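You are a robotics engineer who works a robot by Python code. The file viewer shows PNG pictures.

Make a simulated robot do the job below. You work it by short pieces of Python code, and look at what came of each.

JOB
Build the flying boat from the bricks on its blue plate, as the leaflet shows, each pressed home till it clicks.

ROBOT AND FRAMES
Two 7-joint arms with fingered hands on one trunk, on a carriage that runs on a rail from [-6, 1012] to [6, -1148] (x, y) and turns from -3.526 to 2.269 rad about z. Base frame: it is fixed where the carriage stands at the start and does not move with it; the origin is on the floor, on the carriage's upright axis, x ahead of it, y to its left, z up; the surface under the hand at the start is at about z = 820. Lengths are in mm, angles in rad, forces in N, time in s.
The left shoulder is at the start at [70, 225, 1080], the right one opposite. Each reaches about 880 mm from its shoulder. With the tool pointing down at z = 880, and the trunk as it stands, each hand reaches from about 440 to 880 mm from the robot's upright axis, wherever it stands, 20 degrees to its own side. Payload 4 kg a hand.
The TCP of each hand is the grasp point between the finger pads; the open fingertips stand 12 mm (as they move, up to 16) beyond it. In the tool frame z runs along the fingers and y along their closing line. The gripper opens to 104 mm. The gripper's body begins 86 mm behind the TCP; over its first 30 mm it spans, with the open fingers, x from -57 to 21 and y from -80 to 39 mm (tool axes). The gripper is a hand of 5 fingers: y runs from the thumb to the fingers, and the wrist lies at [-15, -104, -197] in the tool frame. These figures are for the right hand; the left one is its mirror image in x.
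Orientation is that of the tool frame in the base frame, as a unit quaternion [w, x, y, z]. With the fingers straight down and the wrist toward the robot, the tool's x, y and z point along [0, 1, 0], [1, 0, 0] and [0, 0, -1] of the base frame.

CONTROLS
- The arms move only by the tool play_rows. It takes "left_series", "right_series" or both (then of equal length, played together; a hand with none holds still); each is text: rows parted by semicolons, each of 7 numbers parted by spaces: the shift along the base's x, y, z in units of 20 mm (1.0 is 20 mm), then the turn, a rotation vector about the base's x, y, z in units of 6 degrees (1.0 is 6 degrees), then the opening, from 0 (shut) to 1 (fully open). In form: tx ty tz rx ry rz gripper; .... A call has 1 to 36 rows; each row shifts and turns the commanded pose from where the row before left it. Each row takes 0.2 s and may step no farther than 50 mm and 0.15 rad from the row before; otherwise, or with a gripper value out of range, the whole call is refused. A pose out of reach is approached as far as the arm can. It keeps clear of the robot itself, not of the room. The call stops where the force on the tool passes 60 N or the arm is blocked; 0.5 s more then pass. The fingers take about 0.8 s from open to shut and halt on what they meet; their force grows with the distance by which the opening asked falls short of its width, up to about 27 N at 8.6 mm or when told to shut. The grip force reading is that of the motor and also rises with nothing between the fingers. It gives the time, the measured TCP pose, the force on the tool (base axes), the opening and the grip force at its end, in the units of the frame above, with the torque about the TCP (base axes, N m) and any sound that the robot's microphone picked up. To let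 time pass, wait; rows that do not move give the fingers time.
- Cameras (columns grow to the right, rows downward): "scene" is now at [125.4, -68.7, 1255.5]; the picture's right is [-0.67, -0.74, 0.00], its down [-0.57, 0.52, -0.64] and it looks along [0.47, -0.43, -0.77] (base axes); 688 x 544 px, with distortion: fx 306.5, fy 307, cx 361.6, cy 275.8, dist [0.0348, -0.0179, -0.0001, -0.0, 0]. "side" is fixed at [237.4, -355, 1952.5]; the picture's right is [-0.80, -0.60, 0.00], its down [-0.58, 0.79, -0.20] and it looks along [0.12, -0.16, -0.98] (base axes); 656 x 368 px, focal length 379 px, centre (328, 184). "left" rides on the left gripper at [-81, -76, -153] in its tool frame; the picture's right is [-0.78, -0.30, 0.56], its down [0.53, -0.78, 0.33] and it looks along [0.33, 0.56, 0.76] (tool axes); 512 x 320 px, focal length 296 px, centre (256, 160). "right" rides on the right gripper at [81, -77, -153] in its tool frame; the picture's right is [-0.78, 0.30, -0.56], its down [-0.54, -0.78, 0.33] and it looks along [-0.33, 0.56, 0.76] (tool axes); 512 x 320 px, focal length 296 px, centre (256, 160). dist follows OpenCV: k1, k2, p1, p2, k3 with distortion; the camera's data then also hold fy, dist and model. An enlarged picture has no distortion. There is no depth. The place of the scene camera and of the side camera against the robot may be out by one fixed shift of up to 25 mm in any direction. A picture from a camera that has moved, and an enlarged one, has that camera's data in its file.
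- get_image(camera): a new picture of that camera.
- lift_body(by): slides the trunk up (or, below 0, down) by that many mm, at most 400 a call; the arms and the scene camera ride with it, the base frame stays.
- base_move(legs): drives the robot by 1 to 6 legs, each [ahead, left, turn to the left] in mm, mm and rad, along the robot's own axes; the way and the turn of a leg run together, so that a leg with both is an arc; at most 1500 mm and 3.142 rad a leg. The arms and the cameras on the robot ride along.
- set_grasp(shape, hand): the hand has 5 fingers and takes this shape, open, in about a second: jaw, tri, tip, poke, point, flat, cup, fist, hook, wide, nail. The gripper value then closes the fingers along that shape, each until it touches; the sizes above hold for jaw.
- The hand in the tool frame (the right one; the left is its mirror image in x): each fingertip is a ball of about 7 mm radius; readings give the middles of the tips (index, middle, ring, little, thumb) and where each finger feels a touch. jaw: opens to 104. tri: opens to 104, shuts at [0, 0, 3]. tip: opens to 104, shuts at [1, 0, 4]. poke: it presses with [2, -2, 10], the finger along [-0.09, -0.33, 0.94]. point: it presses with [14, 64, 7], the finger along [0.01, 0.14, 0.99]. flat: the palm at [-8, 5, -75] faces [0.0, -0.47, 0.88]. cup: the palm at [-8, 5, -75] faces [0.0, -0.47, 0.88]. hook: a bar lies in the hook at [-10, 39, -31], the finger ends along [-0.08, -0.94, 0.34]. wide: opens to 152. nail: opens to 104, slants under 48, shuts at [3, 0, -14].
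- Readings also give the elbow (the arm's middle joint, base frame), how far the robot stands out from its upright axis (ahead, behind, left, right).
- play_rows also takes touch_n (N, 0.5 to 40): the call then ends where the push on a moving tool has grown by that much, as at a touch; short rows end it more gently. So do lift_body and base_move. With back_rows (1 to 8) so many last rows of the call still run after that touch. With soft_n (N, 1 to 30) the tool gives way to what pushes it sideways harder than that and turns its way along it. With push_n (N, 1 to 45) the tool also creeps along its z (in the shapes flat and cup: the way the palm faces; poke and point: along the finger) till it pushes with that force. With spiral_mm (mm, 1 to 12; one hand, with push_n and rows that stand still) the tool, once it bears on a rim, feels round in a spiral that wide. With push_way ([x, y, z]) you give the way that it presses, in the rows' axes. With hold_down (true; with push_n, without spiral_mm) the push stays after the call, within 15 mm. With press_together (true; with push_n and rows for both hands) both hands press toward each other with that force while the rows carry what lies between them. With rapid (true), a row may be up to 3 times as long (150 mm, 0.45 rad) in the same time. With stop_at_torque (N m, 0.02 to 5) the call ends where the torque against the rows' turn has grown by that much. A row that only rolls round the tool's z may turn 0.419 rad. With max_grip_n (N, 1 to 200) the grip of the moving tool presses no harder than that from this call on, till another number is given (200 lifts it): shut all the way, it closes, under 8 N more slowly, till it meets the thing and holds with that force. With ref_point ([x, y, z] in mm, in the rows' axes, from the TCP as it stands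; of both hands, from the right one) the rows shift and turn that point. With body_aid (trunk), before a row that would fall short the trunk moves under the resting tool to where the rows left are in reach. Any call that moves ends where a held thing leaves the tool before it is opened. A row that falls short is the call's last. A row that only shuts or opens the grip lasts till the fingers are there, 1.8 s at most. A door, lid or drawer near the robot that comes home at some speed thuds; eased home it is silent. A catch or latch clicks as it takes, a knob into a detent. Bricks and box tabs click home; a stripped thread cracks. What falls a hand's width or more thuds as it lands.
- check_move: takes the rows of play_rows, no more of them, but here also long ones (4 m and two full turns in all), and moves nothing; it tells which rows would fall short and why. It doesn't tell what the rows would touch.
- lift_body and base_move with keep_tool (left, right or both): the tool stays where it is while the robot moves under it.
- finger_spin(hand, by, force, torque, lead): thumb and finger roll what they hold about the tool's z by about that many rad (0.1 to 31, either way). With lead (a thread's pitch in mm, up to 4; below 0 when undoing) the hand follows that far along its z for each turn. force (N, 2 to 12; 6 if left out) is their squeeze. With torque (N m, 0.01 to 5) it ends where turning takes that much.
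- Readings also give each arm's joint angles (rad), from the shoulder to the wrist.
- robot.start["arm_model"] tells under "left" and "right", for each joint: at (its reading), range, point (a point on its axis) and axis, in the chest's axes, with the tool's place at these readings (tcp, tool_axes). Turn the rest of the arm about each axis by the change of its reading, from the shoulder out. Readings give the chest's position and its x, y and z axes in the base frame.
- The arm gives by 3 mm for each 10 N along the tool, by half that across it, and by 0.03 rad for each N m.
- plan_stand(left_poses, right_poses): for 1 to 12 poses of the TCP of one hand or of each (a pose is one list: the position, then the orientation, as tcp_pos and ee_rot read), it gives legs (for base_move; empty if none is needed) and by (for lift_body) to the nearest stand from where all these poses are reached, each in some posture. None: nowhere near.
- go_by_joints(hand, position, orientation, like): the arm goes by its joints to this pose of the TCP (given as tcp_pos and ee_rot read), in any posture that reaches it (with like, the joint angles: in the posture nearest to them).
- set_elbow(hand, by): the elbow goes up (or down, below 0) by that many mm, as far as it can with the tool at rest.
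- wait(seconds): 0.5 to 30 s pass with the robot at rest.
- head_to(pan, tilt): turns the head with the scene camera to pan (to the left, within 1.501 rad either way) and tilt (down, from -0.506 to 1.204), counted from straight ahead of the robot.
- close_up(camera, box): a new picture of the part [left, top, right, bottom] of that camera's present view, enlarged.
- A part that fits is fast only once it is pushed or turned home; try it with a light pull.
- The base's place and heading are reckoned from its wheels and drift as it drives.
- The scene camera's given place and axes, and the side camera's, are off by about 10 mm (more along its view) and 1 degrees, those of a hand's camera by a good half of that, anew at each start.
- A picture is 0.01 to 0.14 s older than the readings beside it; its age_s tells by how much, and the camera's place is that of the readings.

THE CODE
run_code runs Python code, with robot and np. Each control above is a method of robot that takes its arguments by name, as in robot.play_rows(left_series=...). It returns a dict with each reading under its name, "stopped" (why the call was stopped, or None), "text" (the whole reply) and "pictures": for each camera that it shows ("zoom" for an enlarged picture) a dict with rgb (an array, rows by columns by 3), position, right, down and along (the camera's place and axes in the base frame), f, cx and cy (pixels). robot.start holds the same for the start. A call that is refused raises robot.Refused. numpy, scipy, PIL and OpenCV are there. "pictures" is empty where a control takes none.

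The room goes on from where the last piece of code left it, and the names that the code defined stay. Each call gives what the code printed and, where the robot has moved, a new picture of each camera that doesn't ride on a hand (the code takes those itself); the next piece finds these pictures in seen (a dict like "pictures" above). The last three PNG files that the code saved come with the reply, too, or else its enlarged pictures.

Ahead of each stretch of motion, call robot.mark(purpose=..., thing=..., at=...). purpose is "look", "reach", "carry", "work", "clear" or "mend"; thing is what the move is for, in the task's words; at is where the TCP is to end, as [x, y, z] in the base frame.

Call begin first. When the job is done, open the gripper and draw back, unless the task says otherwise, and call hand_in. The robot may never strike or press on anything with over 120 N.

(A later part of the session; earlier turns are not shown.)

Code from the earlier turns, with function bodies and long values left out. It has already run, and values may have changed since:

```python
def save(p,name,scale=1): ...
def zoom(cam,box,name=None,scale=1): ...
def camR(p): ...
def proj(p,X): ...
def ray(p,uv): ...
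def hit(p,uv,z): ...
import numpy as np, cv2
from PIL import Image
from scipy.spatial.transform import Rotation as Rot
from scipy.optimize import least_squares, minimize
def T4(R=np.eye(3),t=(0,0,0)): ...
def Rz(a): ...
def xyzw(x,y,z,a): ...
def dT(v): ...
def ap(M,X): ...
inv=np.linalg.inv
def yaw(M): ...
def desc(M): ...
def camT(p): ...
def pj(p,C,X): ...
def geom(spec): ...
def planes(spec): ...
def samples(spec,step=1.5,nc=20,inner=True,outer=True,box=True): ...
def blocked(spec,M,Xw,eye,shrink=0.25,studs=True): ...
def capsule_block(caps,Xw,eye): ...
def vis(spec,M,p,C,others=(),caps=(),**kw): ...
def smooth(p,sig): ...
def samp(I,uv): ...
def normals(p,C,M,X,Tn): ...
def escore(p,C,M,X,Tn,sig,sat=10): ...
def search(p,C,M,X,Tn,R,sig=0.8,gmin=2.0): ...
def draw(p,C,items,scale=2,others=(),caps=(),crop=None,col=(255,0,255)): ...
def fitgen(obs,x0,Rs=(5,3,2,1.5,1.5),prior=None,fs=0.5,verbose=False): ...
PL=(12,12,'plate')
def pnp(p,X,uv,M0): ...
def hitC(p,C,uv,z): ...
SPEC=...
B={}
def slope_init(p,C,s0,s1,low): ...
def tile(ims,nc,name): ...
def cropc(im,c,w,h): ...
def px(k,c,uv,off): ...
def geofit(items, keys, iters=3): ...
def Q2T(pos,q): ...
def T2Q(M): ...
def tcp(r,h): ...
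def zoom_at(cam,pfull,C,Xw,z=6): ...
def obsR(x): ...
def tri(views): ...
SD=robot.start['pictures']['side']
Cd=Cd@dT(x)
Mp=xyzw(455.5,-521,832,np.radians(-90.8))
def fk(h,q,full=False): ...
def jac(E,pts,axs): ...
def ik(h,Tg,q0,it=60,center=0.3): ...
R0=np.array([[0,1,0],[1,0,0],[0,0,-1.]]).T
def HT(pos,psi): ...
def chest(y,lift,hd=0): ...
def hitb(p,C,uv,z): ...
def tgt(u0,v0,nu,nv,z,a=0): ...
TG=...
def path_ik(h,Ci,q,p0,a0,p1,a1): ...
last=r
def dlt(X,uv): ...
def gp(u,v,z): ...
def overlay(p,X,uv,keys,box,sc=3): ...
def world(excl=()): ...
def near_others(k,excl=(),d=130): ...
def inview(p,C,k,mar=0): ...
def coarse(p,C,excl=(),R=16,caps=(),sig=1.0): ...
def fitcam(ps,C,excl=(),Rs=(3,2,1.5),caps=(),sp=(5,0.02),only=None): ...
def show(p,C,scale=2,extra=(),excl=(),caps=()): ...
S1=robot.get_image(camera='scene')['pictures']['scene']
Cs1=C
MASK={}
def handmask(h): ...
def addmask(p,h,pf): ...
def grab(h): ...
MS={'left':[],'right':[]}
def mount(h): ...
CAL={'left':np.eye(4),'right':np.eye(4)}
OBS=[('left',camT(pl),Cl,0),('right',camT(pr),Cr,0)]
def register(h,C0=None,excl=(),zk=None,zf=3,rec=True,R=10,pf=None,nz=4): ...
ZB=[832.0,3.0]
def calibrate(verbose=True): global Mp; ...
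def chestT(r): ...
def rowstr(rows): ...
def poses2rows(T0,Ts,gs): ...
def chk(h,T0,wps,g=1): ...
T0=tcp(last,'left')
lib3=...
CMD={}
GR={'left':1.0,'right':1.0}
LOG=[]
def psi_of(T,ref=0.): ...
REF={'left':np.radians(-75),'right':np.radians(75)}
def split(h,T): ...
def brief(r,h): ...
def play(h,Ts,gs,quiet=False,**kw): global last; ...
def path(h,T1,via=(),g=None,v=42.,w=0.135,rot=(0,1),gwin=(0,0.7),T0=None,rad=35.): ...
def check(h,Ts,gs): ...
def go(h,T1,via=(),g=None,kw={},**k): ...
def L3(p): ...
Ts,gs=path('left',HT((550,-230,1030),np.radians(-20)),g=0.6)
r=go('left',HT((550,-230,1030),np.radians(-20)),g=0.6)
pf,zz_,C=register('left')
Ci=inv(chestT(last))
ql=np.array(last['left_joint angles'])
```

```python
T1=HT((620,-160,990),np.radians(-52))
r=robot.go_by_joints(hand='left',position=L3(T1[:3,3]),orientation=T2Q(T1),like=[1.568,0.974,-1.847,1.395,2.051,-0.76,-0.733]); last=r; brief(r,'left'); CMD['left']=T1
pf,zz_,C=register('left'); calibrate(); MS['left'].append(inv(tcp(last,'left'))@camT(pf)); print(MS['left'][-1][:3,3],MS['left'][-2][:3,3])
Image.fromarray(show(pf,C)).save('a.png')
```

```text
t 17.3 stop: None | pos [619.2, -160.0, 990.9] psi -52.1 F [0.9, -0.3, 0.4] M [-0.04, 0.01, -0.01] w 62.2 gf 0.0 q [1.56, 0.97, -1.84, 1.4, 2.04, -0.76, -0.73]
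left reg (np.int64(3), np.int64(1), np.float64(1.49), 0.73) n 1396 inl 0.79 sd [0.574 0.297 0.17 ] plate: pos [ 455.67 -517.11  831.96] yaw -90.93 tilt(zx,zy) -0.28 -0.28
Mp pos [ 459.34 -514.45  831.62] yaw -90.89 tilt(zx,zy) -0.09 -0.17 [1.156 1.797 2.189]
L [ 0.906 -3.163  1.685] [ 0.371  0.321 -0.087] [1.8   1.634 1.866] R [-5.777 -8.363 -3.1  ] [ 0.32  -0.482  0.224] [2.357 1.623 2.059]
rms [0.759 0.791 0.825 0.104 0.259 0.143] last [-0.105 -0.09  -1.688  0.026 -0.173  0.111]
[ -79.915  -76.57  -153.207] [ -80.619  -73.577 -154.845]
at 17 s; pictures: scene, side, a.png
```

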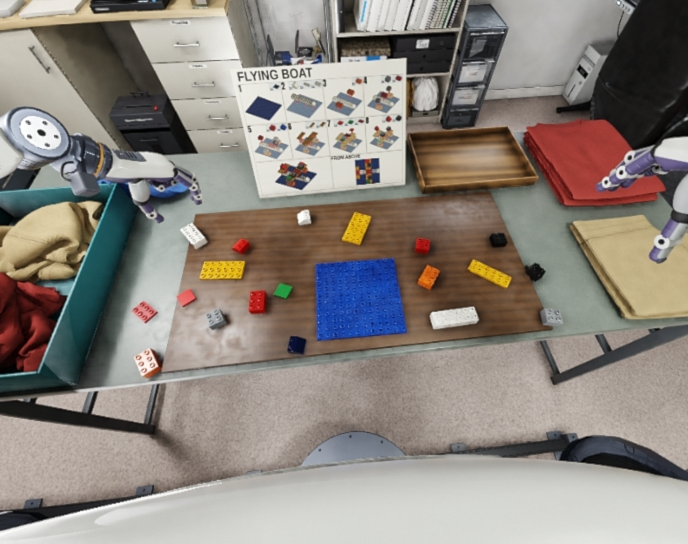

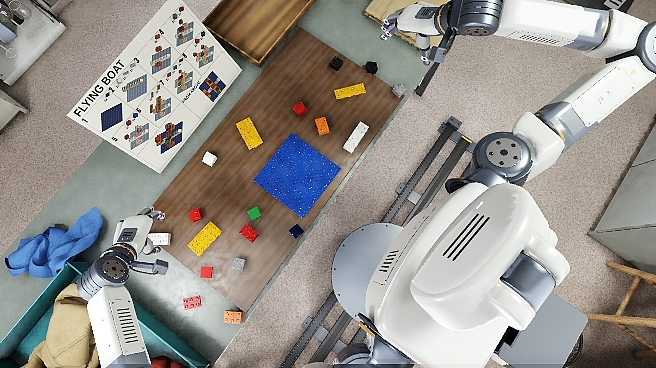

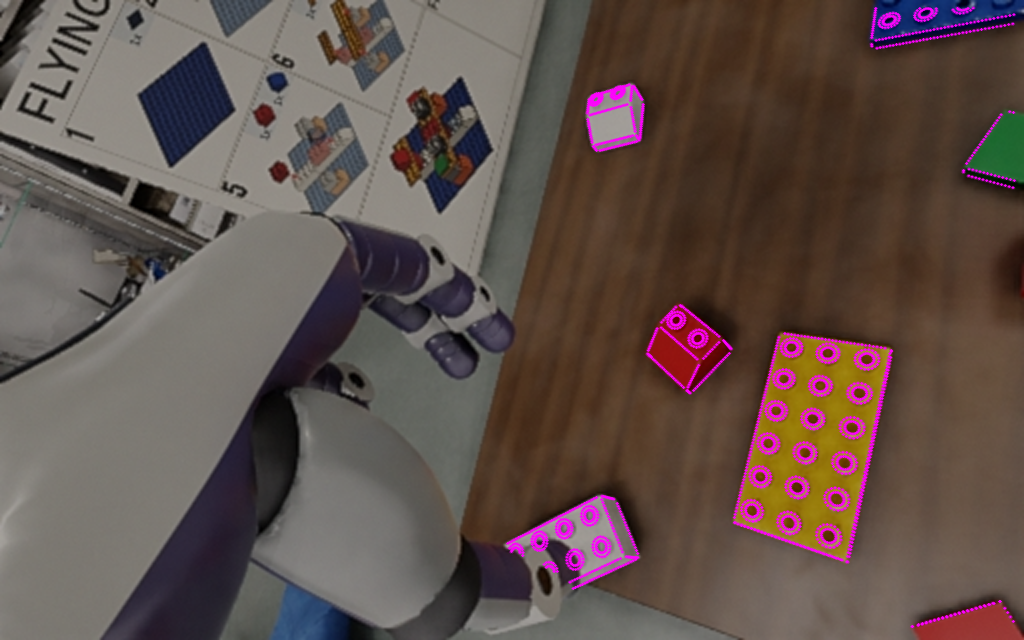

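```python
def toolP(h,C): return C@inv(CAL[h])@inv(mount(h))   # tool in plate frame from a registered camera
def camInTool(h): return mount(h)@CAL[h]
def balls(im,p,C,Xs,sc,r=7,col=(0,255,0)):
    for X in Xs:
        d=X-C[:3,3]; L=np.linalg.norm(d); d=d/L; a=np.cross(d,[0.3,0.5,0.8]); a/=np.linalg.norm(a); b=np.cross(d,a)
        t=np.linspace(0,2*np.pi,40)[:,None]
        for u,v in pj(p,C,X+r*(a*np.cos(t)+b*np.sin(t)))*sc: cv2.circle(im,(int(u),int(v)),1,col,-1)
    return im
def regscene(excl=(),keys=None,rs=(3,2,1.5)):
    global Cs1,S1
    S1=robot.get_image(camera='scene')['pictures']['scene']
    C,i=coarse(S1,Cs1,excl,R=5); C,i=fitcam([S1],C,excl,Rs=(2,1.5))
    ks=keys or ['pl','yA','bkA']
    zs_=[zoom_at('scene',S1,C,B[k][:3,3],z=5) for k in ks]
    Cs1,i=fitcam(zs_,C,excl,Rs=rs); print('scene reg inl %.2f'%i['inl'],desc(Cs1)); return Cs1
print(desc(Cs1)); regscene()
Tt=toolP('left',C); tips=ap(Tt,np.array(last['left_fingertips'])[[0,1,4]]); print(tips)
za=zoom_at('left',pf,C,tips[:2].mean(0),z=4); zb=zoom_at('left',pf,C,tips[2],z=4); zc=zoom_at('scene',S1,Cs1,tips.mean(0),z=6); zd=zoom_at('side',SD,Cd,tips.mean(0),z=6)
f=lambda p,C,s:balls((255*(draw(p,C,[],scale=s)/255.)**0.7).astype(np.uint8),p,C,tips,s)
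tile([f(za,C,1.5),f(zb,C,1.5)],1,'a.png'); tile([f(zc,Cs1,2)],1,'b.png')
```

```text
pos [ -27.79 -320.86  627.51] yaw -5.35 tilt(zx,zy) 3.17 29.38
scene reg inl 0.78 pos [ -28.03 -321.13  629.92] yaw -5.35 tilt(zx,zy) 3.18 29.40
[[-322.484  174.451  152.104]
 [-334.574  186.93   152.335]
 [-388.404  131.959  153.376]]
at 17 s; pictures: a.png, b.png
```

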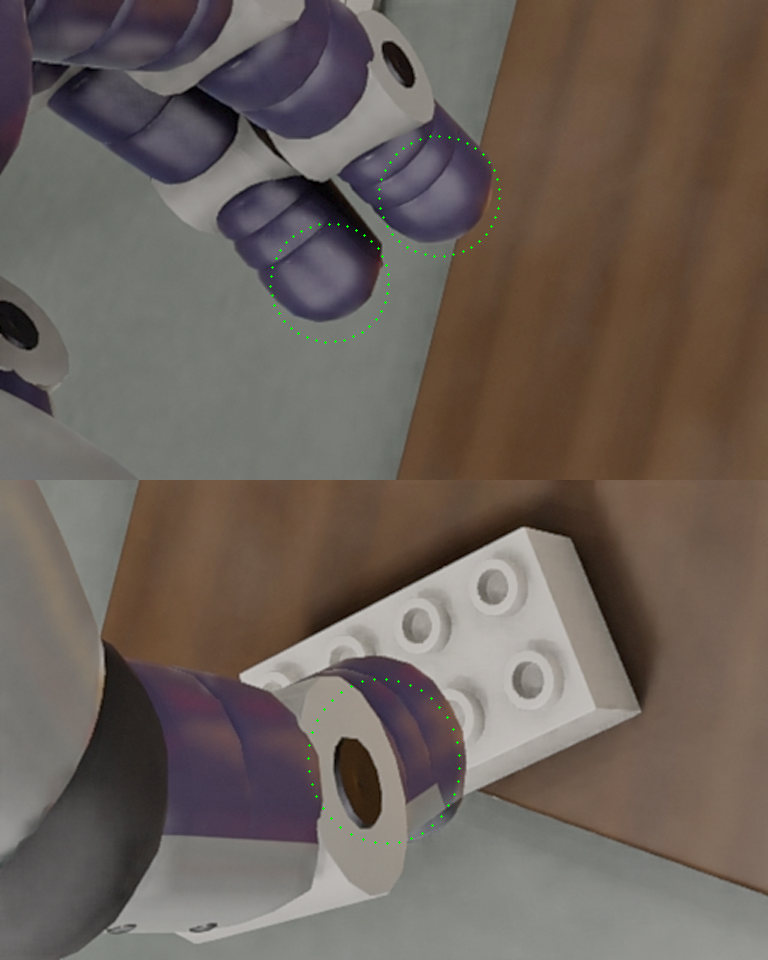

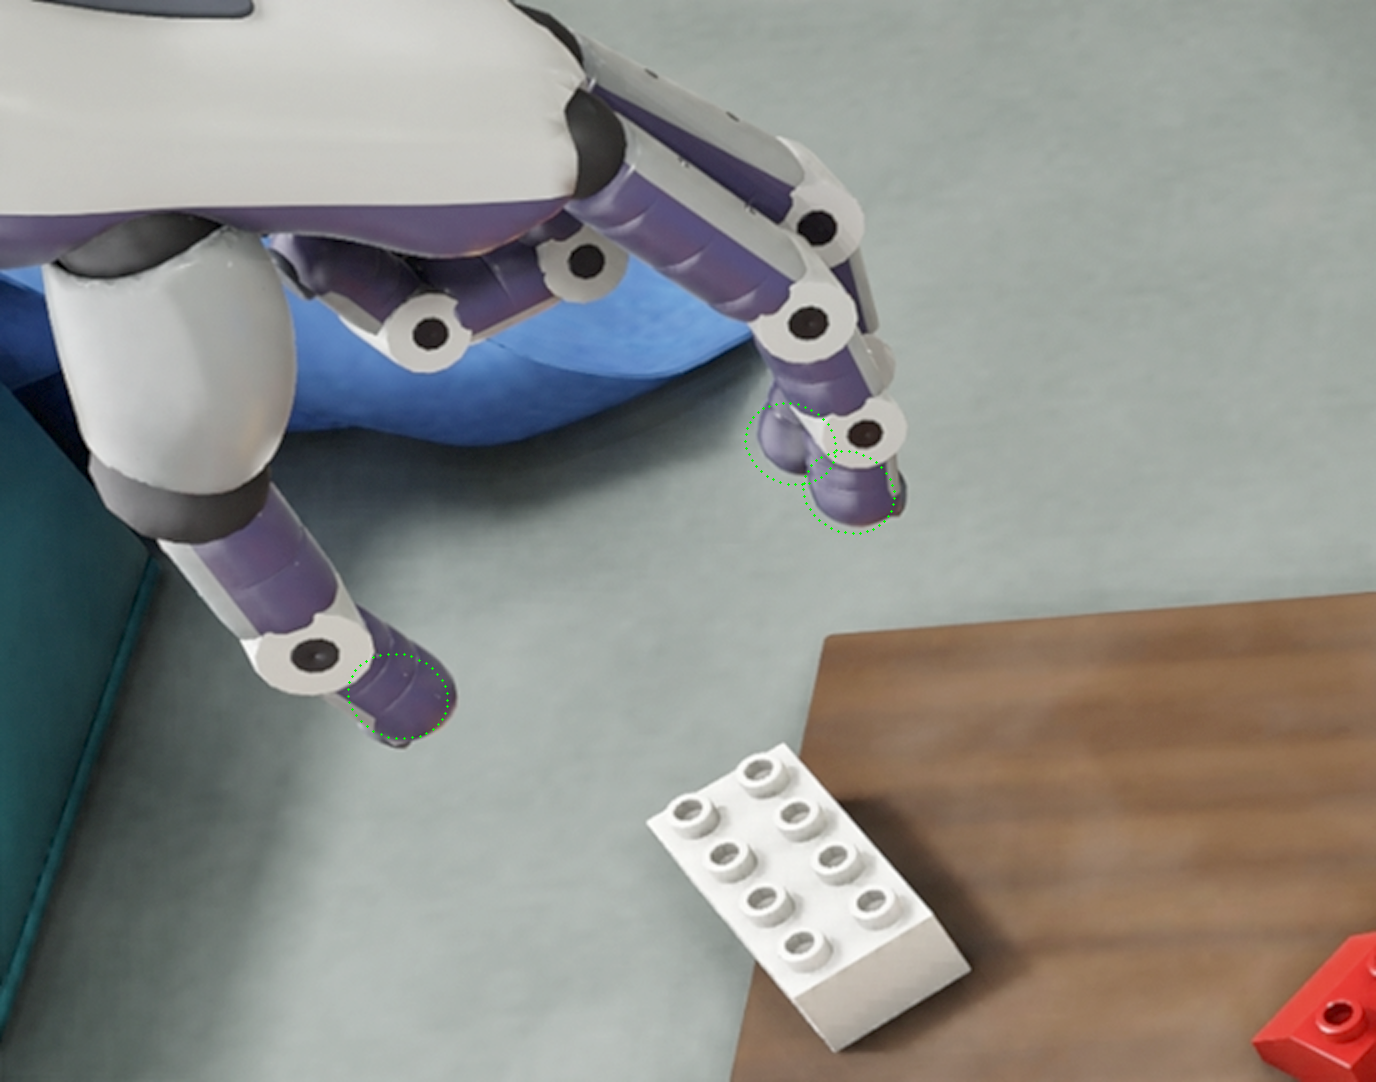

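```python
TIPO=[]  # (hand, tip in tool, point in hand-camera frame)
tl=np.array(last['left_fingertips'])[[0,1,4]]
for t,(ph,uh),us in zip(tl,[(za,(436,186)),(za,(323,264)),(zb,(390,268))],[(853,482),(801,431),(412,698)]):
    X=tri([(ph,C,np.array(uh)/1.5),(zc,Cs1,np.array(us)/2)]); print(ap(inv(Tt),X)-t, pj(ph,C,X)*1.5-uh); TIPO.append(('left',t,ap(inv(C),X)))
CO={}  # commanded tool pose for an observation
CO[len(OBS)-1]=CMD['left'].copy(); CO[len(OBS)-2]=HT((550,-230,1030),np.radians(-20))
def calibrate(verbose=True):
    global Mp
    Mt={h:mount(h) for h in CAL}
    def unpack(x): return xyzw(x[0],x[1],x[2],x[3])@dT([0,0,0,x[20],x[21],0]),{'left':dT(x[4:10]),'right':dT(x[10:16])},xyzw(x[16],x[17],x[18],x[19])
    P=np.array([0,0,200.])
    def res(x):
        M,K,D=unpack(x); o=[]
        for h,Cn,C,g in OBS:
            E=inv((M if g else M@D)@C)@Cn@K[h]
            o.append(np.r_[(ap(E,P)-P)/1.0,Rot.from_matrix(E[:3,:3]).as_rotvec()/0.004])
        for h,t,Xc in TIPO: o.append((ap(Mt[h]@K[h],Xc)-t)/1.0)
        o.append(np.r_[x[4:7]/4,x[7:10]/0.009,x[10:13]/4,x[13:16]/0.009,x[16:18]/2,x[18]/.5,x[19]/0.003,(x[2]-ZB[0])/ZB[1],x[20:22]/0.002])
        return np.concatenate(o)
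    x0=np.zeros(22); x0[:4]=[455,-521,832,-np.pi/2]
    s=least_squares(res,x0,x_scale='jac',loss='soft_l1',f_scale=2); Mp,K,D=unpack(s.x); CAL.update(K); sd=np.sqrt(np.diag(np.linalg.inv(s.jac.T@s.jac)))
    if verbose:
        print('Mp',desc(Mp),sd[:3]); print('L',s.x[4:7],np.degrees(s.x[7:10]),sd[4:7],'R',s.x[10:13],np.degrees(s.x[13:16]),sd[10:13])
        r=s.fun[:6*len(OBS)].reshape(-1,6)*[1,1,1,.229,.229,.229]; print('rms',np.sqrt((r**2).mean(0)),'last',r[-1])
calibrate()
def cmp(h,C):
    T=Mp@toolP(h,C); E=T@inv(CMD[h]); print('vision-cmd',T[:3,3]-CMD[h][:3,3],np.degrees(Rot.from_matrix(E[:3,:3]).as_rotvec()),'reading-cmd',np.array(last[h+'_tcp_pos'])-CMD[h][:3,3])
cmp('left',C)
def gpose(h,k,psi_hint,zg,off=(0,0),M=None):
    """tool pose in the plate frame for a grip of part k, tool yaw nearest to the hint (deg, base)"""
    M=B[k] if M is None else M
    c=[M@T4(Rz(j*np.pi/2)@R0,(off[0],off[1],zg)) for j in range(4)]
    return min(c,key=lambda T:abs(psi_of(Mp@T,np.radians(psi_hint))-np.radians(psi_hint)))
def up(T,d): T=T.copy(); T[2,3]+=d; return T
Gp=gpose('left','w24',-52,17.5); print(desc(Mp@Gp),np.degrees(psi_of(Mp@Gp)))
r=go('left',up(Mp@Gp,32),via=[(Mp@Gp)[:3,3]+[0,0,80]],g=0.5); print(r['left_fingertips'])
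pf,zz_,C=register('left'); CO[len(OBS)-1]=CMD['left'].copy(); MS['left'].append(inv(tcp(last,'left'))@camT(pf)); calibrate(); cmp('left',C)
print('tool in brick',desc(inv(B['w24'])@toolP('left',C)))
Image.fromarray(show(pf,C)).save('a.png')
```

```text
[-0.22   1.163 -1.227] [[-3.722 -1.851]]
[-0.249  2.37  -1.234] [[-2.826 -1.264]]
[-0.022  1.294  1.656] [[-1.638 -1.885]]
Mp pos [ 458.07 -514.1   831.37] yaw -90.86 tilt(zx,zy) -0.05 -0.15 [1.011 0.94  0.92 ]
L [ 1.345 -2.125  1.305] [ 0.315  0.358 -0.11 ] [0.794 0.79  0.631] R [-6.221 -7.638 -3.527] [ 0.303 -0.492  0.171] [1.563 1.486 1.345]
rms [0.879 0.937 0.782 0.107 0.259 0.143] last [-0.74   0.44  -1.537 -0.023 -0.164  0.132]
vision-cmd [ 0.094  0.2   -0.932] [ 0.038  0.131 -0.087] reading-cmd [-0.8  0.   0.9]
pos [ 668.23 -119.09  850.09] yaw 37.39 tilt(zx,zy) 0.05 0.15 -52.6072369223522
t 19.0 stop: None | pos [667.7, -120.2, 882.7] psi -52.6 F [-0.3, 0.7, -0.5] M [-0.04, 0.02, -0.01] w 52.0 gf 0.1 q [1.28, 0.75, -1.71, 0.86, 2.27, -0.81, -1.18]
    left joints allow a turn about the tool's z of : [0.349, -0.349]
[[-8.2, 32.6, 4.2], [8.9, 33.1, 4.2], [25.2, -6.9, -56.3], [37.1, -8.0, -61.6], [0.0, -34.3, 3.4]]
left reg (np.int64(2), np.int64(1), np.float64(1.69), 0.76) n 1510 inl 0.75 sd [0.295 0.199 0.104] plate: pos [ 456.62 -513.56  830.98] yaw -90.91 tilt(zx,zy) 0.14 -0.06
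Mp pos [ 458.05 -514.15  831.42] yaw -90.83 tilt(zx,zy) -0.00 -0.14 [0.96  0.893 0.897]
L [ 1.063 -2.489  1.279] [ 0.27   0.345 -0.126] [0.766 0.752 0.623] R [-5.952 -8.043 -3.416] [ 0.283 -0.513  0.128] [1.539 1.473 1.317]
rms [0.977 0.924 0.759 0.1   0.248 0.137] last [ 1.062  0.661  0.52   0.03   0.148 -0.038]
vision-cmd [-1.306  0.019  0.049] [-0.068  0.203  0.037] reading-cmd [-0.526 -1.112  0.613]
tool in brick pos [ 0.83 -0.66 49.77] yaw -180.00 tilt(zx,zy) 0.16 -0.05
at 19 s; pictures: scene, side, a.png
```

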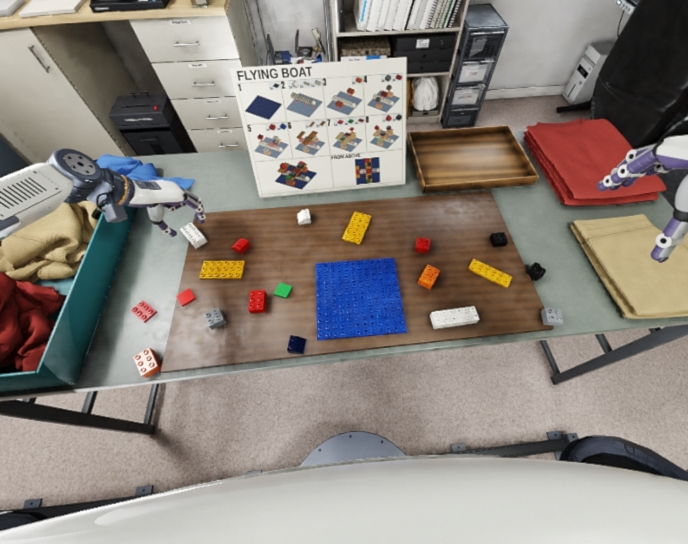

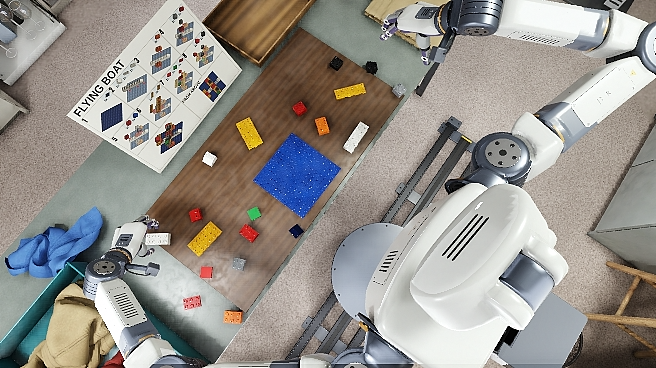

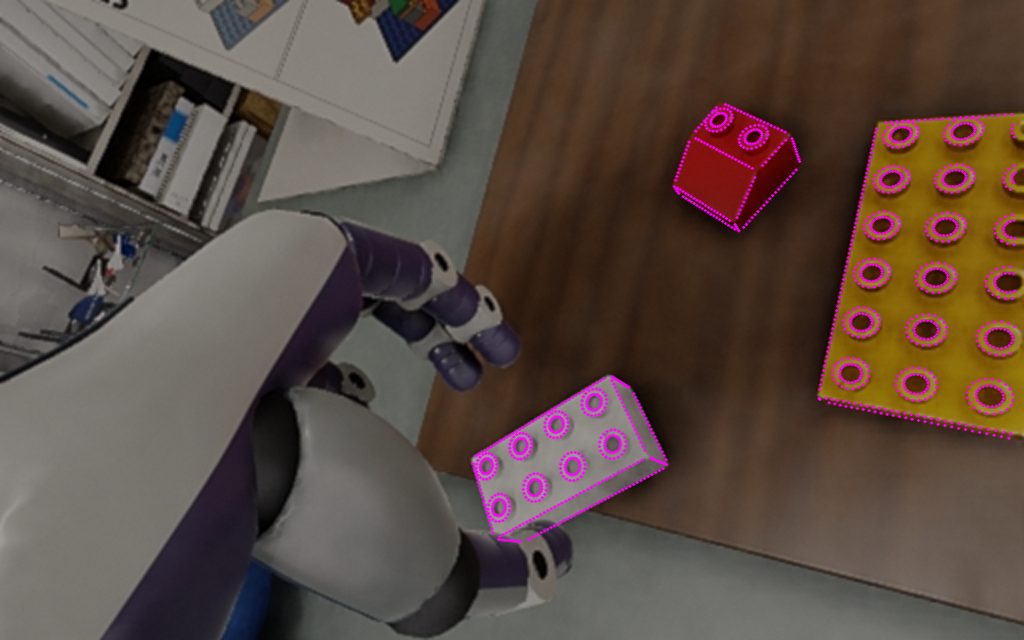

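```python
NOW={}
def setnow(h,C): NOW[h]=(toolP(h,C),CMD[h].copy())
def cmdfor(h,Tp):
    """command that brings the tool to Tp (plate frame), from the last camera fix"""
    Tn,Tc=NOW[h]; R=Mp[:3,:3]
    return T4(R@Tp[:3,:3]@Tn[:3,:3].T@R.T@Tc[:3,:3],Tc[:3,3]+R@(Tp[:3,3]-Tn[:3,3]))
def nowP(h):
    Tn,Tc=NOW[h]; R=Mp[:3,:3]; T=CMD[h]
    return T4(R.T@T[:3,:3]@Tc[:3,:3].T@R@Tn[:3,:3],Tn[:3,3]+R.T@(T[:3,3]-Tc[:3,3]))
setnow('left',C)
T1=cmdfor('left',Gp); Ts,gs=path('left',T1,g=0.42,gwin=(0.3,1))
r=play('left',Ts+[T1,T1],gs+[0.3,0.0]); print(r['left_fingertips']); print(r['text'])
pf=grab('left'); Cp=nowP('left')@camInTool('left')
Image.fromarray(show(pf,Cp)).save('a.png')
```

```text
t 21.1 stop: None | pos [668.7, -118.6, 850.8] psi -52.7 F [0.0, -0.9, 1.3] M [0.01, -0.02, 0.03] w 25.0 gf 26.8 q [1.2, 0.7, -1.66, 0.76, 2.29, -0.81, -1.26]
    left_mean force : [0.01, -0.11, 0.93]
    left_touch : [[-6.8, 17.5, 4.3], [5.6, 17.1, 7.9], None, None, [-0.6, -13.6, 2.4]]
    right_mean force : [-0.1, -0.1, 0.04]
    left joints allow a turn about the tool's z of : [0.175, -0.349]
[[-7.3, 19.1, 3.8], [9.3, 19.7, 2.5], [24.6, -7.1, -57.3], [35.7, -8.0, -64.3], [-0.6, -16.2, 2.2]]
time: 21.1
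left_tcp_pos: [668.7, -118.6, 850.8]
left_ee_rot: [0.0, 0.947, 0.32, 0.004]
left_force: [0.0, -0.9, 1.3]
left_mean force: [0.01, -0.11, 0.93]
left_torque: [0.01, -0.02, 0.03]
left_width: 25.0
left_finger_force: 26.8
left_shape: tri
left_fingertips: [[-7.3, 19.1, 3.8], [9.3, 19.7, 2.5], [24.6, -7.1, -57.3], [35.7, -8.0, -64.3], [-0.6, -16.2, 2.2]]
left_touch: [[-6.8, 17.5, 4.3], [5.6, 17.1, 7.9], -, -, [-0.6, -13.6, 2.4]]
left_joint angles: [1.201, 0.702, -1.656, 0.761, 2.292, -0.808, -1.26]
left_elbow: [322.9, -30.0, 1178.9]
right_tcp_pos: [370.6, -861.2, 1157.3]
right_ee_rot: [0.0, 0.705, 0.709, 0.0]
right_force: [-0.8, -0.6, -0.7]
right_mean force: [-0.1, -0.1, 0.04]
right_torque: [0.01, 0.03, 0.04]
right_width: 103.5
right_finger_force: 0.1
right_shape: jaw
right_fingertips: [[5.3, 58.0, 3.4], [-10.7, 59.0, 4.1], [-28.5, 59.3, 0.1], [-43.3, 56.7, -18.4], [0.2, -59.3, 2.7]]
right_joint angles: [1.213, 1.955, -0.995, 2.386, 1.517, -1.072, 0.55]
right_elbow: [-26.8, -1008.2, 1328.3]
left joints allow a turn about the tool's z of: [0.175, -0.349]
trunk travel left (down, up): [-775.0, 165.0]
robot x, y, heading: [2.5, -455.5, 0.007]
stands out: [731.0, 228.0, 1693.0, 907.0]
chest position: [2.3, -460.2, 1278.7]
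chest axes: [[1.0, 0.0064, 0.0001], [-0.0064, 1.0, 0.0], [-0.0001, 0.0, 1.0]]
head pan, tilt: [-0.122, 1.019]
at 21 s; pictures: scene, side, a.png
```

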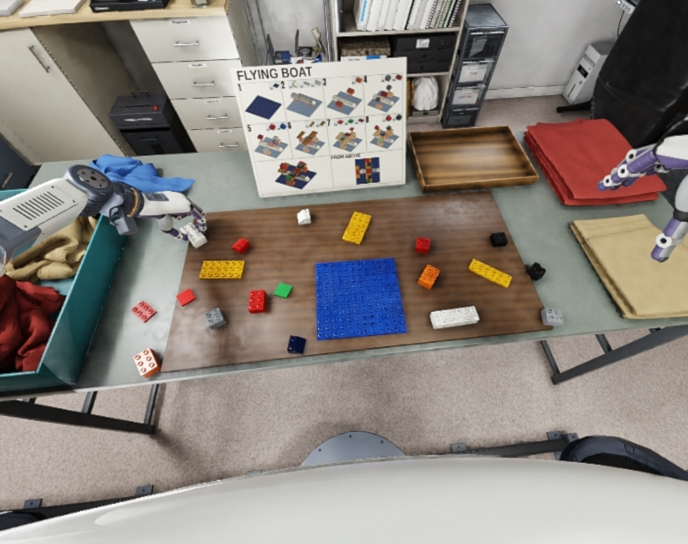

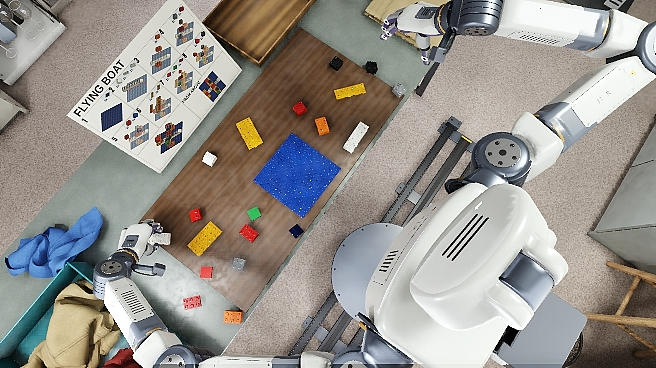

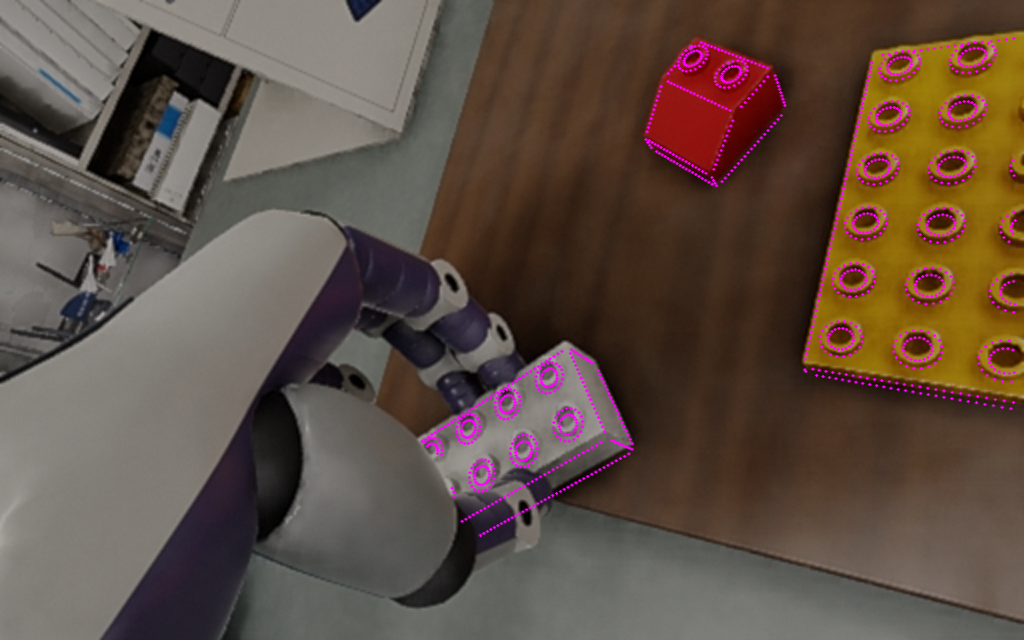

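```python
lib4=r'''
def palmmask(h):
    m=np.ones((320,512),np.uint8)
    if h=='left': poly=np.array([(0,365),(160,260),(250,202),(345,208),(450,250),(470,290),(400,345),(385,395),(425,430),(462,490),(482,545),(470,585),(425,620),(330,600),(258,555),(222,640),(0,640)])/2
    else: poly=np.array([(1024,420),(870,300),(780,230),(690,235),(580,275),(560,315),(630,370),(650,420),(610,455),(570,515),(550,570),(560,610),(605,640),(1024,640)])/2
    cv2.fillPoly(m,[poly.astype(np.int32)],0); return m.astype(bool)
for h in('left','right'): MASK[h]=palmmask(h)
def handcaps(h,Tt,full=False):
    t=np.array(last[h+'_fingertips']); o=[]; sx=1 if h=='left' else -1
    for i in((0,1) if last[h+'_shape'] in('tri','jaw') else (0,)):
        kn=np.array([t[i][0],48,-45.]); d=t[i]+[0,7,-17]
        o+=[(t[i]+[0,1,0],8.),(t[i]+[0,4,-9],8.5),(d,10.),((2*d+kn)/3,10.),((d+2*kn)/3,11.),(kn,12.)]
    b=np.array([0,-38,-55.]); d=t[4]+[0,-8,-18]
    o+=[(t[4]+[0,-1,0],8.5),(t[4]+[0,-4,-9],9.5),(d,11.),((2*d+b)/3,11.),((d+2*b)/3,13.),(b,17.)]
    if full: o+=[(np.array(c,float),r) for c,r in[((0,-38,-80),24),((15*sx,15,-85),38),((15*sx,-25,-115),42),((15*sx,-65,-155),45),((15*sx,-104,-197),62),((-81*sx,-77,-160),32),((-45*sx,-95,-190),25),((28*sx,20,-45),24)]]
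    return [(ap(Tt,c),r) for c,r in o]
def register(h,C0=None,excl=(),zf=3,rec=True,R=8,pf=None,nz=4,held=None,focus=None,quiet=False):
    pf=pf or grab(h); Cn=camT(pf)
    C=C0 if C0 is not None else Mp_inv()@CMD[h]@camInTool(h)
    def capsf(C):
        c=handcaps(h,toolP(h,C))
        if held is not None:
            k,Hc=held; a,b,hh,_,_=geom(SPEC[k]); Mh=C@Hc
            c=c+[(ap(Mh,(x,y,z)),13.) for x in np.arange(-a+7.8,a,16) for y in np.arange(-b+7.8,b,16) for z in((7,17) if hh>10 else (5,))]
        return c
    if R: C,i0=coarse(pf,C,excl,R=R,caps=capsf(C))
    else: i0=None
    caps=capsf(C); C,i1=fitcam([pf],C,excl,Rs=(2.5,1.5),caps=caps)
    cand=[]
    for k in B:
        if k in excl: continue
        for X in ([(a,b,6) for a in(-80,-40,0,40,80) for b in(-80,-40,0,40,80)] if k=='pl' else [(0,0,10)]):
            X=ap(B[k],X); u,v=pj(pf,C,X)[0]
            if 15<u<497 and 15<v<305 and pf['mask'][int(v),int(u)] and (X-C[:3,3])@C[:3,2]>0 and not capsule_block(caps,X[None],C[:3,3])[0]: cand.append((X,np.array([u,v])))
    sel=[]
    if cand:
        fo=toolP(h,C)[:3,3] if focus is None else focus
        cand.sort(key=lambda c:np.linalg.norm(c[0]-fo)); sel=[cand[0]]
        while len(sel)<nz:
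            d=[min(np.linalg.norm(c[1]-s[1]) for s in sel) for c in cand]
            if max(d)<50: break
            sel.append(cand[int(np.argmax(np.minimum(d,130)))])
    zs_=[addmask(zoom_at(h,pf,C,X,z=zf),h,pf) for X,_ in sel]
    if zs_: C,i2=fitcam(zs_,C,excl,Rs=(3,2,1.5),caps=capsf(C))
    else: i2=i1
    if rec:
        OBS.append((h,Cn,C,1)); CO[len(OBS)-1]=CMD[h].copy(); MS[h].append(inv(tcp(last,h))@Cn)
    if not quiet: print(h,'reg',i0 and (int(i0[0]),int(i0[1]),float(i0[2]),i0[3]),'n',i2['n'],'inl %.2f'%i2['inl'],'sd',i2['sd'][:3])
    return pf,zs_,C
def Mp_inv(): return inv(Mp)
def fitheld(h,k,M,pf,C,views=(),Rs=(8,5,3,2,1.5),zf=None,sp=(3,0.05),coarse_=True):
    caps=handcaps(h,toolP(h,C),False); sp_=SPEC[k]
    a,b,hh,_,_=geom(sp_); c=ap(M,(0,0,hh*.7)); zf=zf or (3.5 if a<30 else 2.6)
    if coarse_:
        x,i=fitgen(lambda x:[(pf,C,sp_,M@dT(x),(),caps,dict(step=1.5,nc=12))],np.zeros(6),Rs=(4,3,2),prior=lambda x:np.r_[x[:3]/1.5,x[3:]/0.05]); M=M@dT(x)
    z=addmask(zoom_at(h,pf,C,c,z=zf),h,pf)
    vs=[(z,C,caps,())]+list(views)
    x,i=fitgen(lambda x:[(p,Cc,sp_,M@dT(x),oth,cp,dict(step=0.8,nc=24)) for p,Cc,cp,oth in vs],np.zeros(6),Rs=Rs,prior=lambda x:np.r_[x[:3]/sp[0],x[3:]/sp[1]])
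    print('held fit n',i['n'],'inl %.2f'%i['inl'],'med %.2f'%i['med'],'sd',i['sd'][:3],np.degrees(i['sd'][3:])); return M@dT(x),z,caps
'''
open('lib4.py','w').write(lib4); exec(lib4)
h='left';k='w24'
HELD=inv(Gp)@B[k]; Mb=B.pop(k)
Tp=TG[k]@inv(HELD); print(np.degrees(psi_of(Mp@Tp)))
robot.mark(purpose='carry',thing='white 2x4 brick',at=L3((Mp@Tp)[:3,3]))
T1=up(Mp@Tp,16); p0=CMD[h][:3,3]
r=go(h,T1,via=[[p0[0],p0[1],910],[T1[0,3],T1[1,3],910]],rot=(0.1,0.9)); print(r['left_fingertips'])
Hc=inv(camInTool(h))@HELD
pf,zz_,C=register(h,held=(k,Hc)); calibrate(); cmp(h,C)
M,z,caps=fitheld(h,k,C@Hc,pf,C); print('vs target',desc(inv(TG[k])@M)); print('in tool',desc(inv(toolP(h,C))@M@inv(HELD)))
Image.fromarray(show(pf,C,extra=[(SPEC[k],M)],caps=caps)).save('a.png'); Image.fromarray(draw(z,C,[(SPEC[k],M),(PL,B['pl'])],caps=caps)).save('b.png')
```

```text
-0.8274271977801501
t 24.6 stop: None | pos [459.6, -451.4, 870.6] psi -1.0 F [-0.3, 0.1, 0.1] M [0.0, -0.06, -0.02] w 22.1 gf 27.2 q [1.21, 0.38, -1.88, 1.94, 0.43, -1.42, 1.8]
    left_touch : [[-8.6, 16.7, 4.6], [6.6, 16.4, 7.3], None, None, [0.0, -13.9, 2.3]]
    left joints allow a turn about the tool's z of : [1.396, -1.571]
[[-9.5, 18.1, 4.3], [8.4, 19.1, 4.5], [24.8, -3.6, -65.7], [36.5, -4.9, -70.2], [0.4, -16.3, 2.3]]
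left reg (-1, 2, 1.61, 0.91) n 2237 inl 0.71 sd [0.079 0.122 0.046]
Mp pos [ 458.64 -514.31  831.56] yaw -90.76 tilt(zx,zy) -0.03 -0.10 [0.881 0.819 0.854]
L [ 1.269 -2.18   1.342] [ 0.294  0.276 -0.193] [0.748 0.739 0.624] R [-5.753 -8.293 -3.246] [ 0.331 -0.494  0.068] [1.522 1.523 1.273]
rms [0.893 1.139 0.692 0.106 0.246 0.127] last [-0.395 -1.314 -0.013 -0.146  0.205 -0.037]
vision-cmd [ 0.783 -1.227 -0.504] [-0.065 -0.249 -0.256] reading-cmd [ 0.625 -1.19  -0.669]
held fit n 514 inl 0.85 med 0.21 sd [0.1   0.122 0.178] [0.175 0.155 0.108]
vs target pos [ 1.58  1.94 15.12] yaw -0.90 tilt(zx,zy) -0.38 2.33
in tool pos [-0.4   2.34  0.3 ] yaw 0.57 tilt(zx,zy) -0.37 -2.55
at 25 s; pictures: scene, side, a.png, b.png
```

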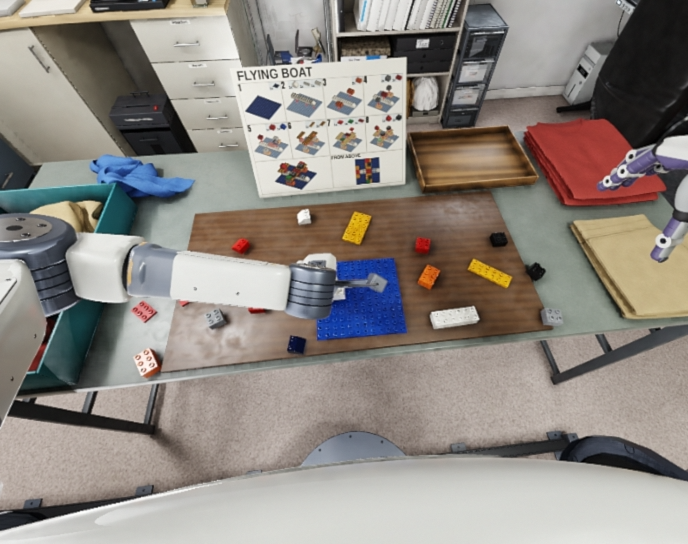

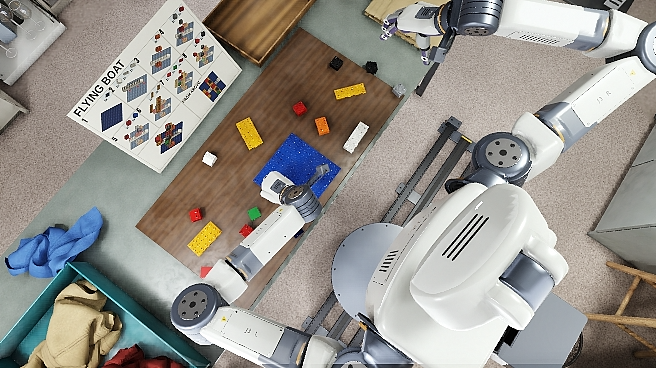

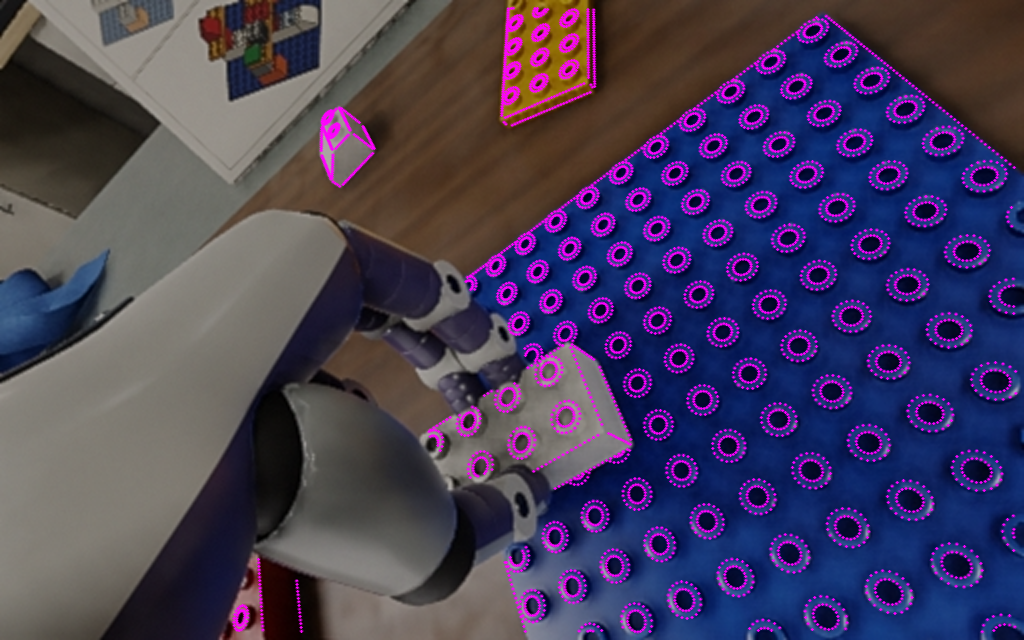

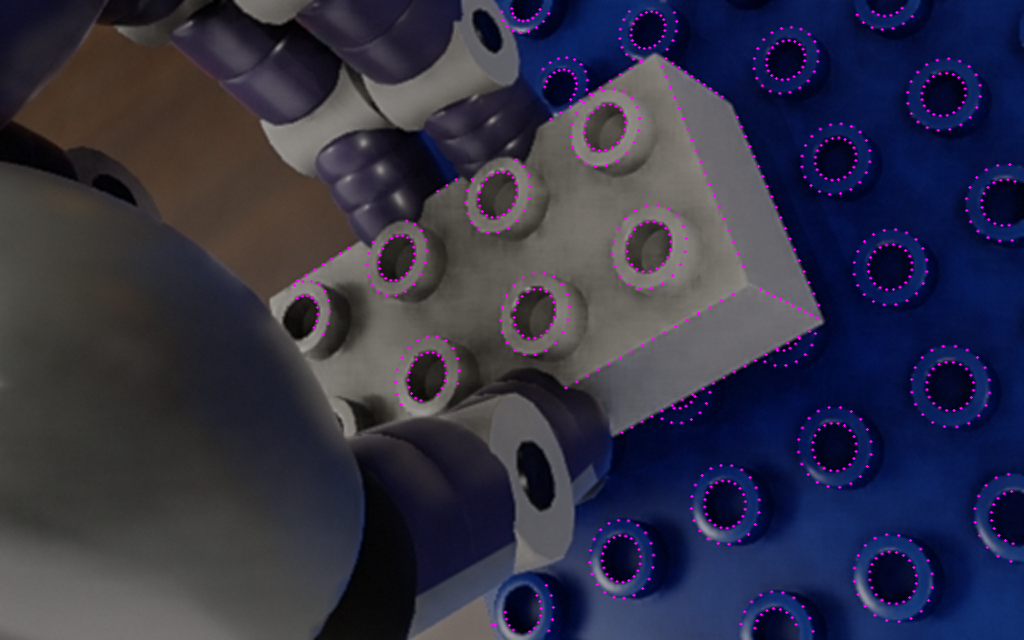

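```python
def measure(h,k,R=0,rec=True,views=(),pic=True,Rs=(5,3,2,1.5),sp=(3,0.05)):
    global HELD,pf,C,M,z,caps
    C0=nowP(h)@camInTool(h) if h in NOW and R<6 else None
    Hc=inv(camInTool(h))@HELD
    pf,zz_,C=register(h,C0=C0,held=(k,Hc),R=R,rec=rec)
    M,z,caps=fitheld(h,k,C@Hc,pf,C,views=views,Rs=Rs,sp=sp)
    old=HELD; HELD=inv(toolP(h,C))@M; setnow(h,C)
    print('  vs target',desc(inv(TG[k])@M),'| moved in hand',desc(inv(old)@HELD))
    if pic: Image.fromarray(draw(z,C,[(SPEC[k],M)]+[(s,Mm) for j,s,Mm in world() if inview(z,C,j)],caps=caps)).save('a.png')
    return M
HELD=inv(toolP(h,C))@M; setnow(h,C)
T1=cmdfor(h,up(TG[k],6.0)@inv(HELD)); r=go(h,T1,v=6)
M=measure(h,k)
```

```text
t 25.4 stop: None | pos [457.0, -449.4, 862.5] psi 0.0 F [-0.8, 0.3, 0.6] M [0.0, 0.02, -0.01] w 22.2 gf 27.0 q [1.2, 0.36, -1.91, 1.94, 0.37, -1.45, 1.85]
    left_touch : [[-9.1, 16.8, 3.8], [6.1, 17.1, 8.1], None, None, [-0.4, -13.4, 2.3]]
    left joints allow a turn about the tool's z of : [1.396, -1.571]
left reg None n 2507 inl 0.72 sd [0.082 0.107 0.04 ]
held fit n 504 inl 0.88 med 0.20 sd [0.093 0.129 0.173] [0.179 0.144 0.105]
  vs target pos [0.4  0.02 6.33] yaw 1.07 tilt(zx,zy) 0.42 0.02 | moved in hand pos [ 0.22 -0.08 -0.16] yaw 0.83 tilt(zx,zy) 0.06 -0.24
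at 25 s; pictures: scene, side, a.png
```

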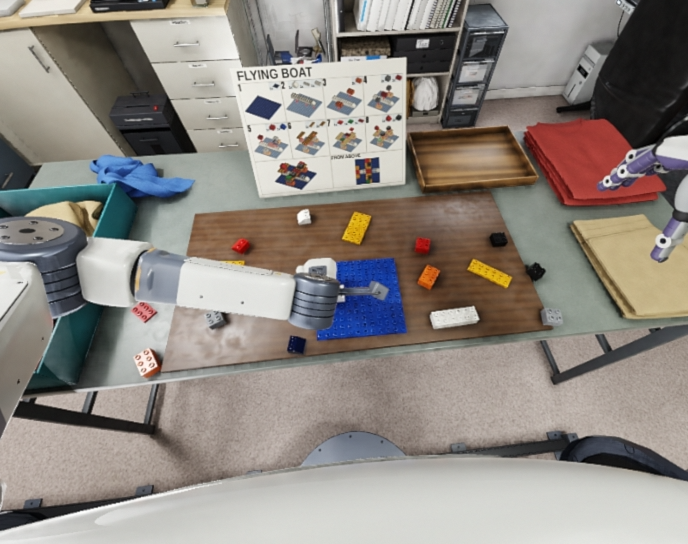

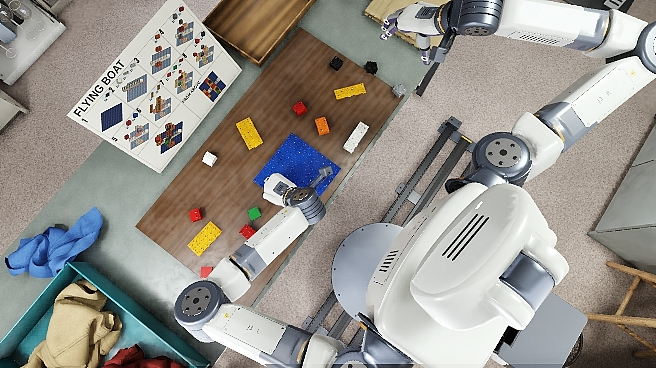

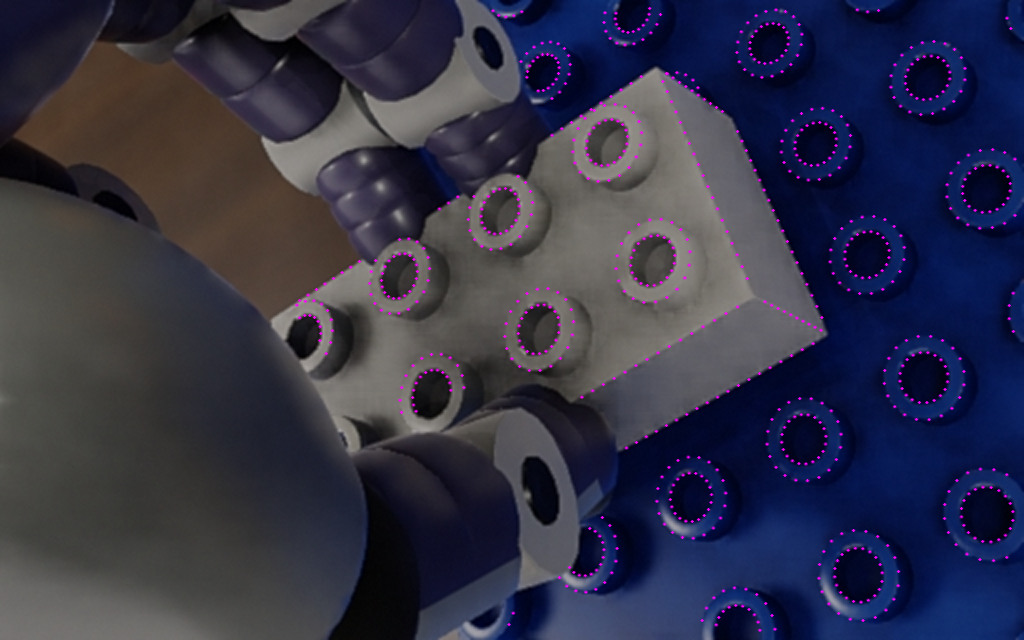

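```python
robot.mark(purpose='work',thing='white 2x4 brick',at=L3((Mp@TG[k]@inv(HELD))[:3,3]))
Ts=[cmdfor(h,up(TG[k],d)@inv(HELD)) for d in(5.2,4,2.5,1,-0.5,-2,-2,-2)]
r=play(h,Ts,[0]*len(Ts)); print(r['left_fingertips'])
M=measure(h,k,R=4,rec=False)
```

```text
t 27.1 stop: None | pos [457.1, -448.8, 859.9] psi -0.8 F [-0.6, 1.3, 10.2] M [-0.01, -0.01, 0.0] w 21.8 gf 26.8 q [1.19, 0.37, -1.92, 1.94, 0.35, -1.42, 1.84]
    left_mean force : [-0.73, 0.58, 10.64]
    left_touch : [[-8.4, 16.9, 2.9], [5.8, 17.5, 8.2], None, None, [-0.4, -14.8, 1.7]]
    right_mean force : [-0.09, 0.17, -0.43]
    left joints allow a turn about the tool's z of : [1.571, -1.571]
[[-9.5, 18.1, 4.3], [9.7, 18.6, 2.5], [24.8, -3.6, -65.7], [36.5, -4.9, -70.2], [-1.1, -15.4, 1.9]]
left reg (4, 4, 1.43, 0.89) n 2355 inl 0.38 sd [0.152 0.206 0.07 ]
held fit n 497 inl 0.87 med 0.20 sd [0.095 0.133 0.174] [0.176 0.15  0.105]
  vs target pos [-0.63  2.38  0.64] yaw 0.16 tilt(zx,zy) 0.51 0.02 | moved in hand pos [-0.07 -0.32  0.47] yaw 0.11 tilt(zx,zy) 0.23 0.52
at 27 s; pictures: scene, side, a.png
```

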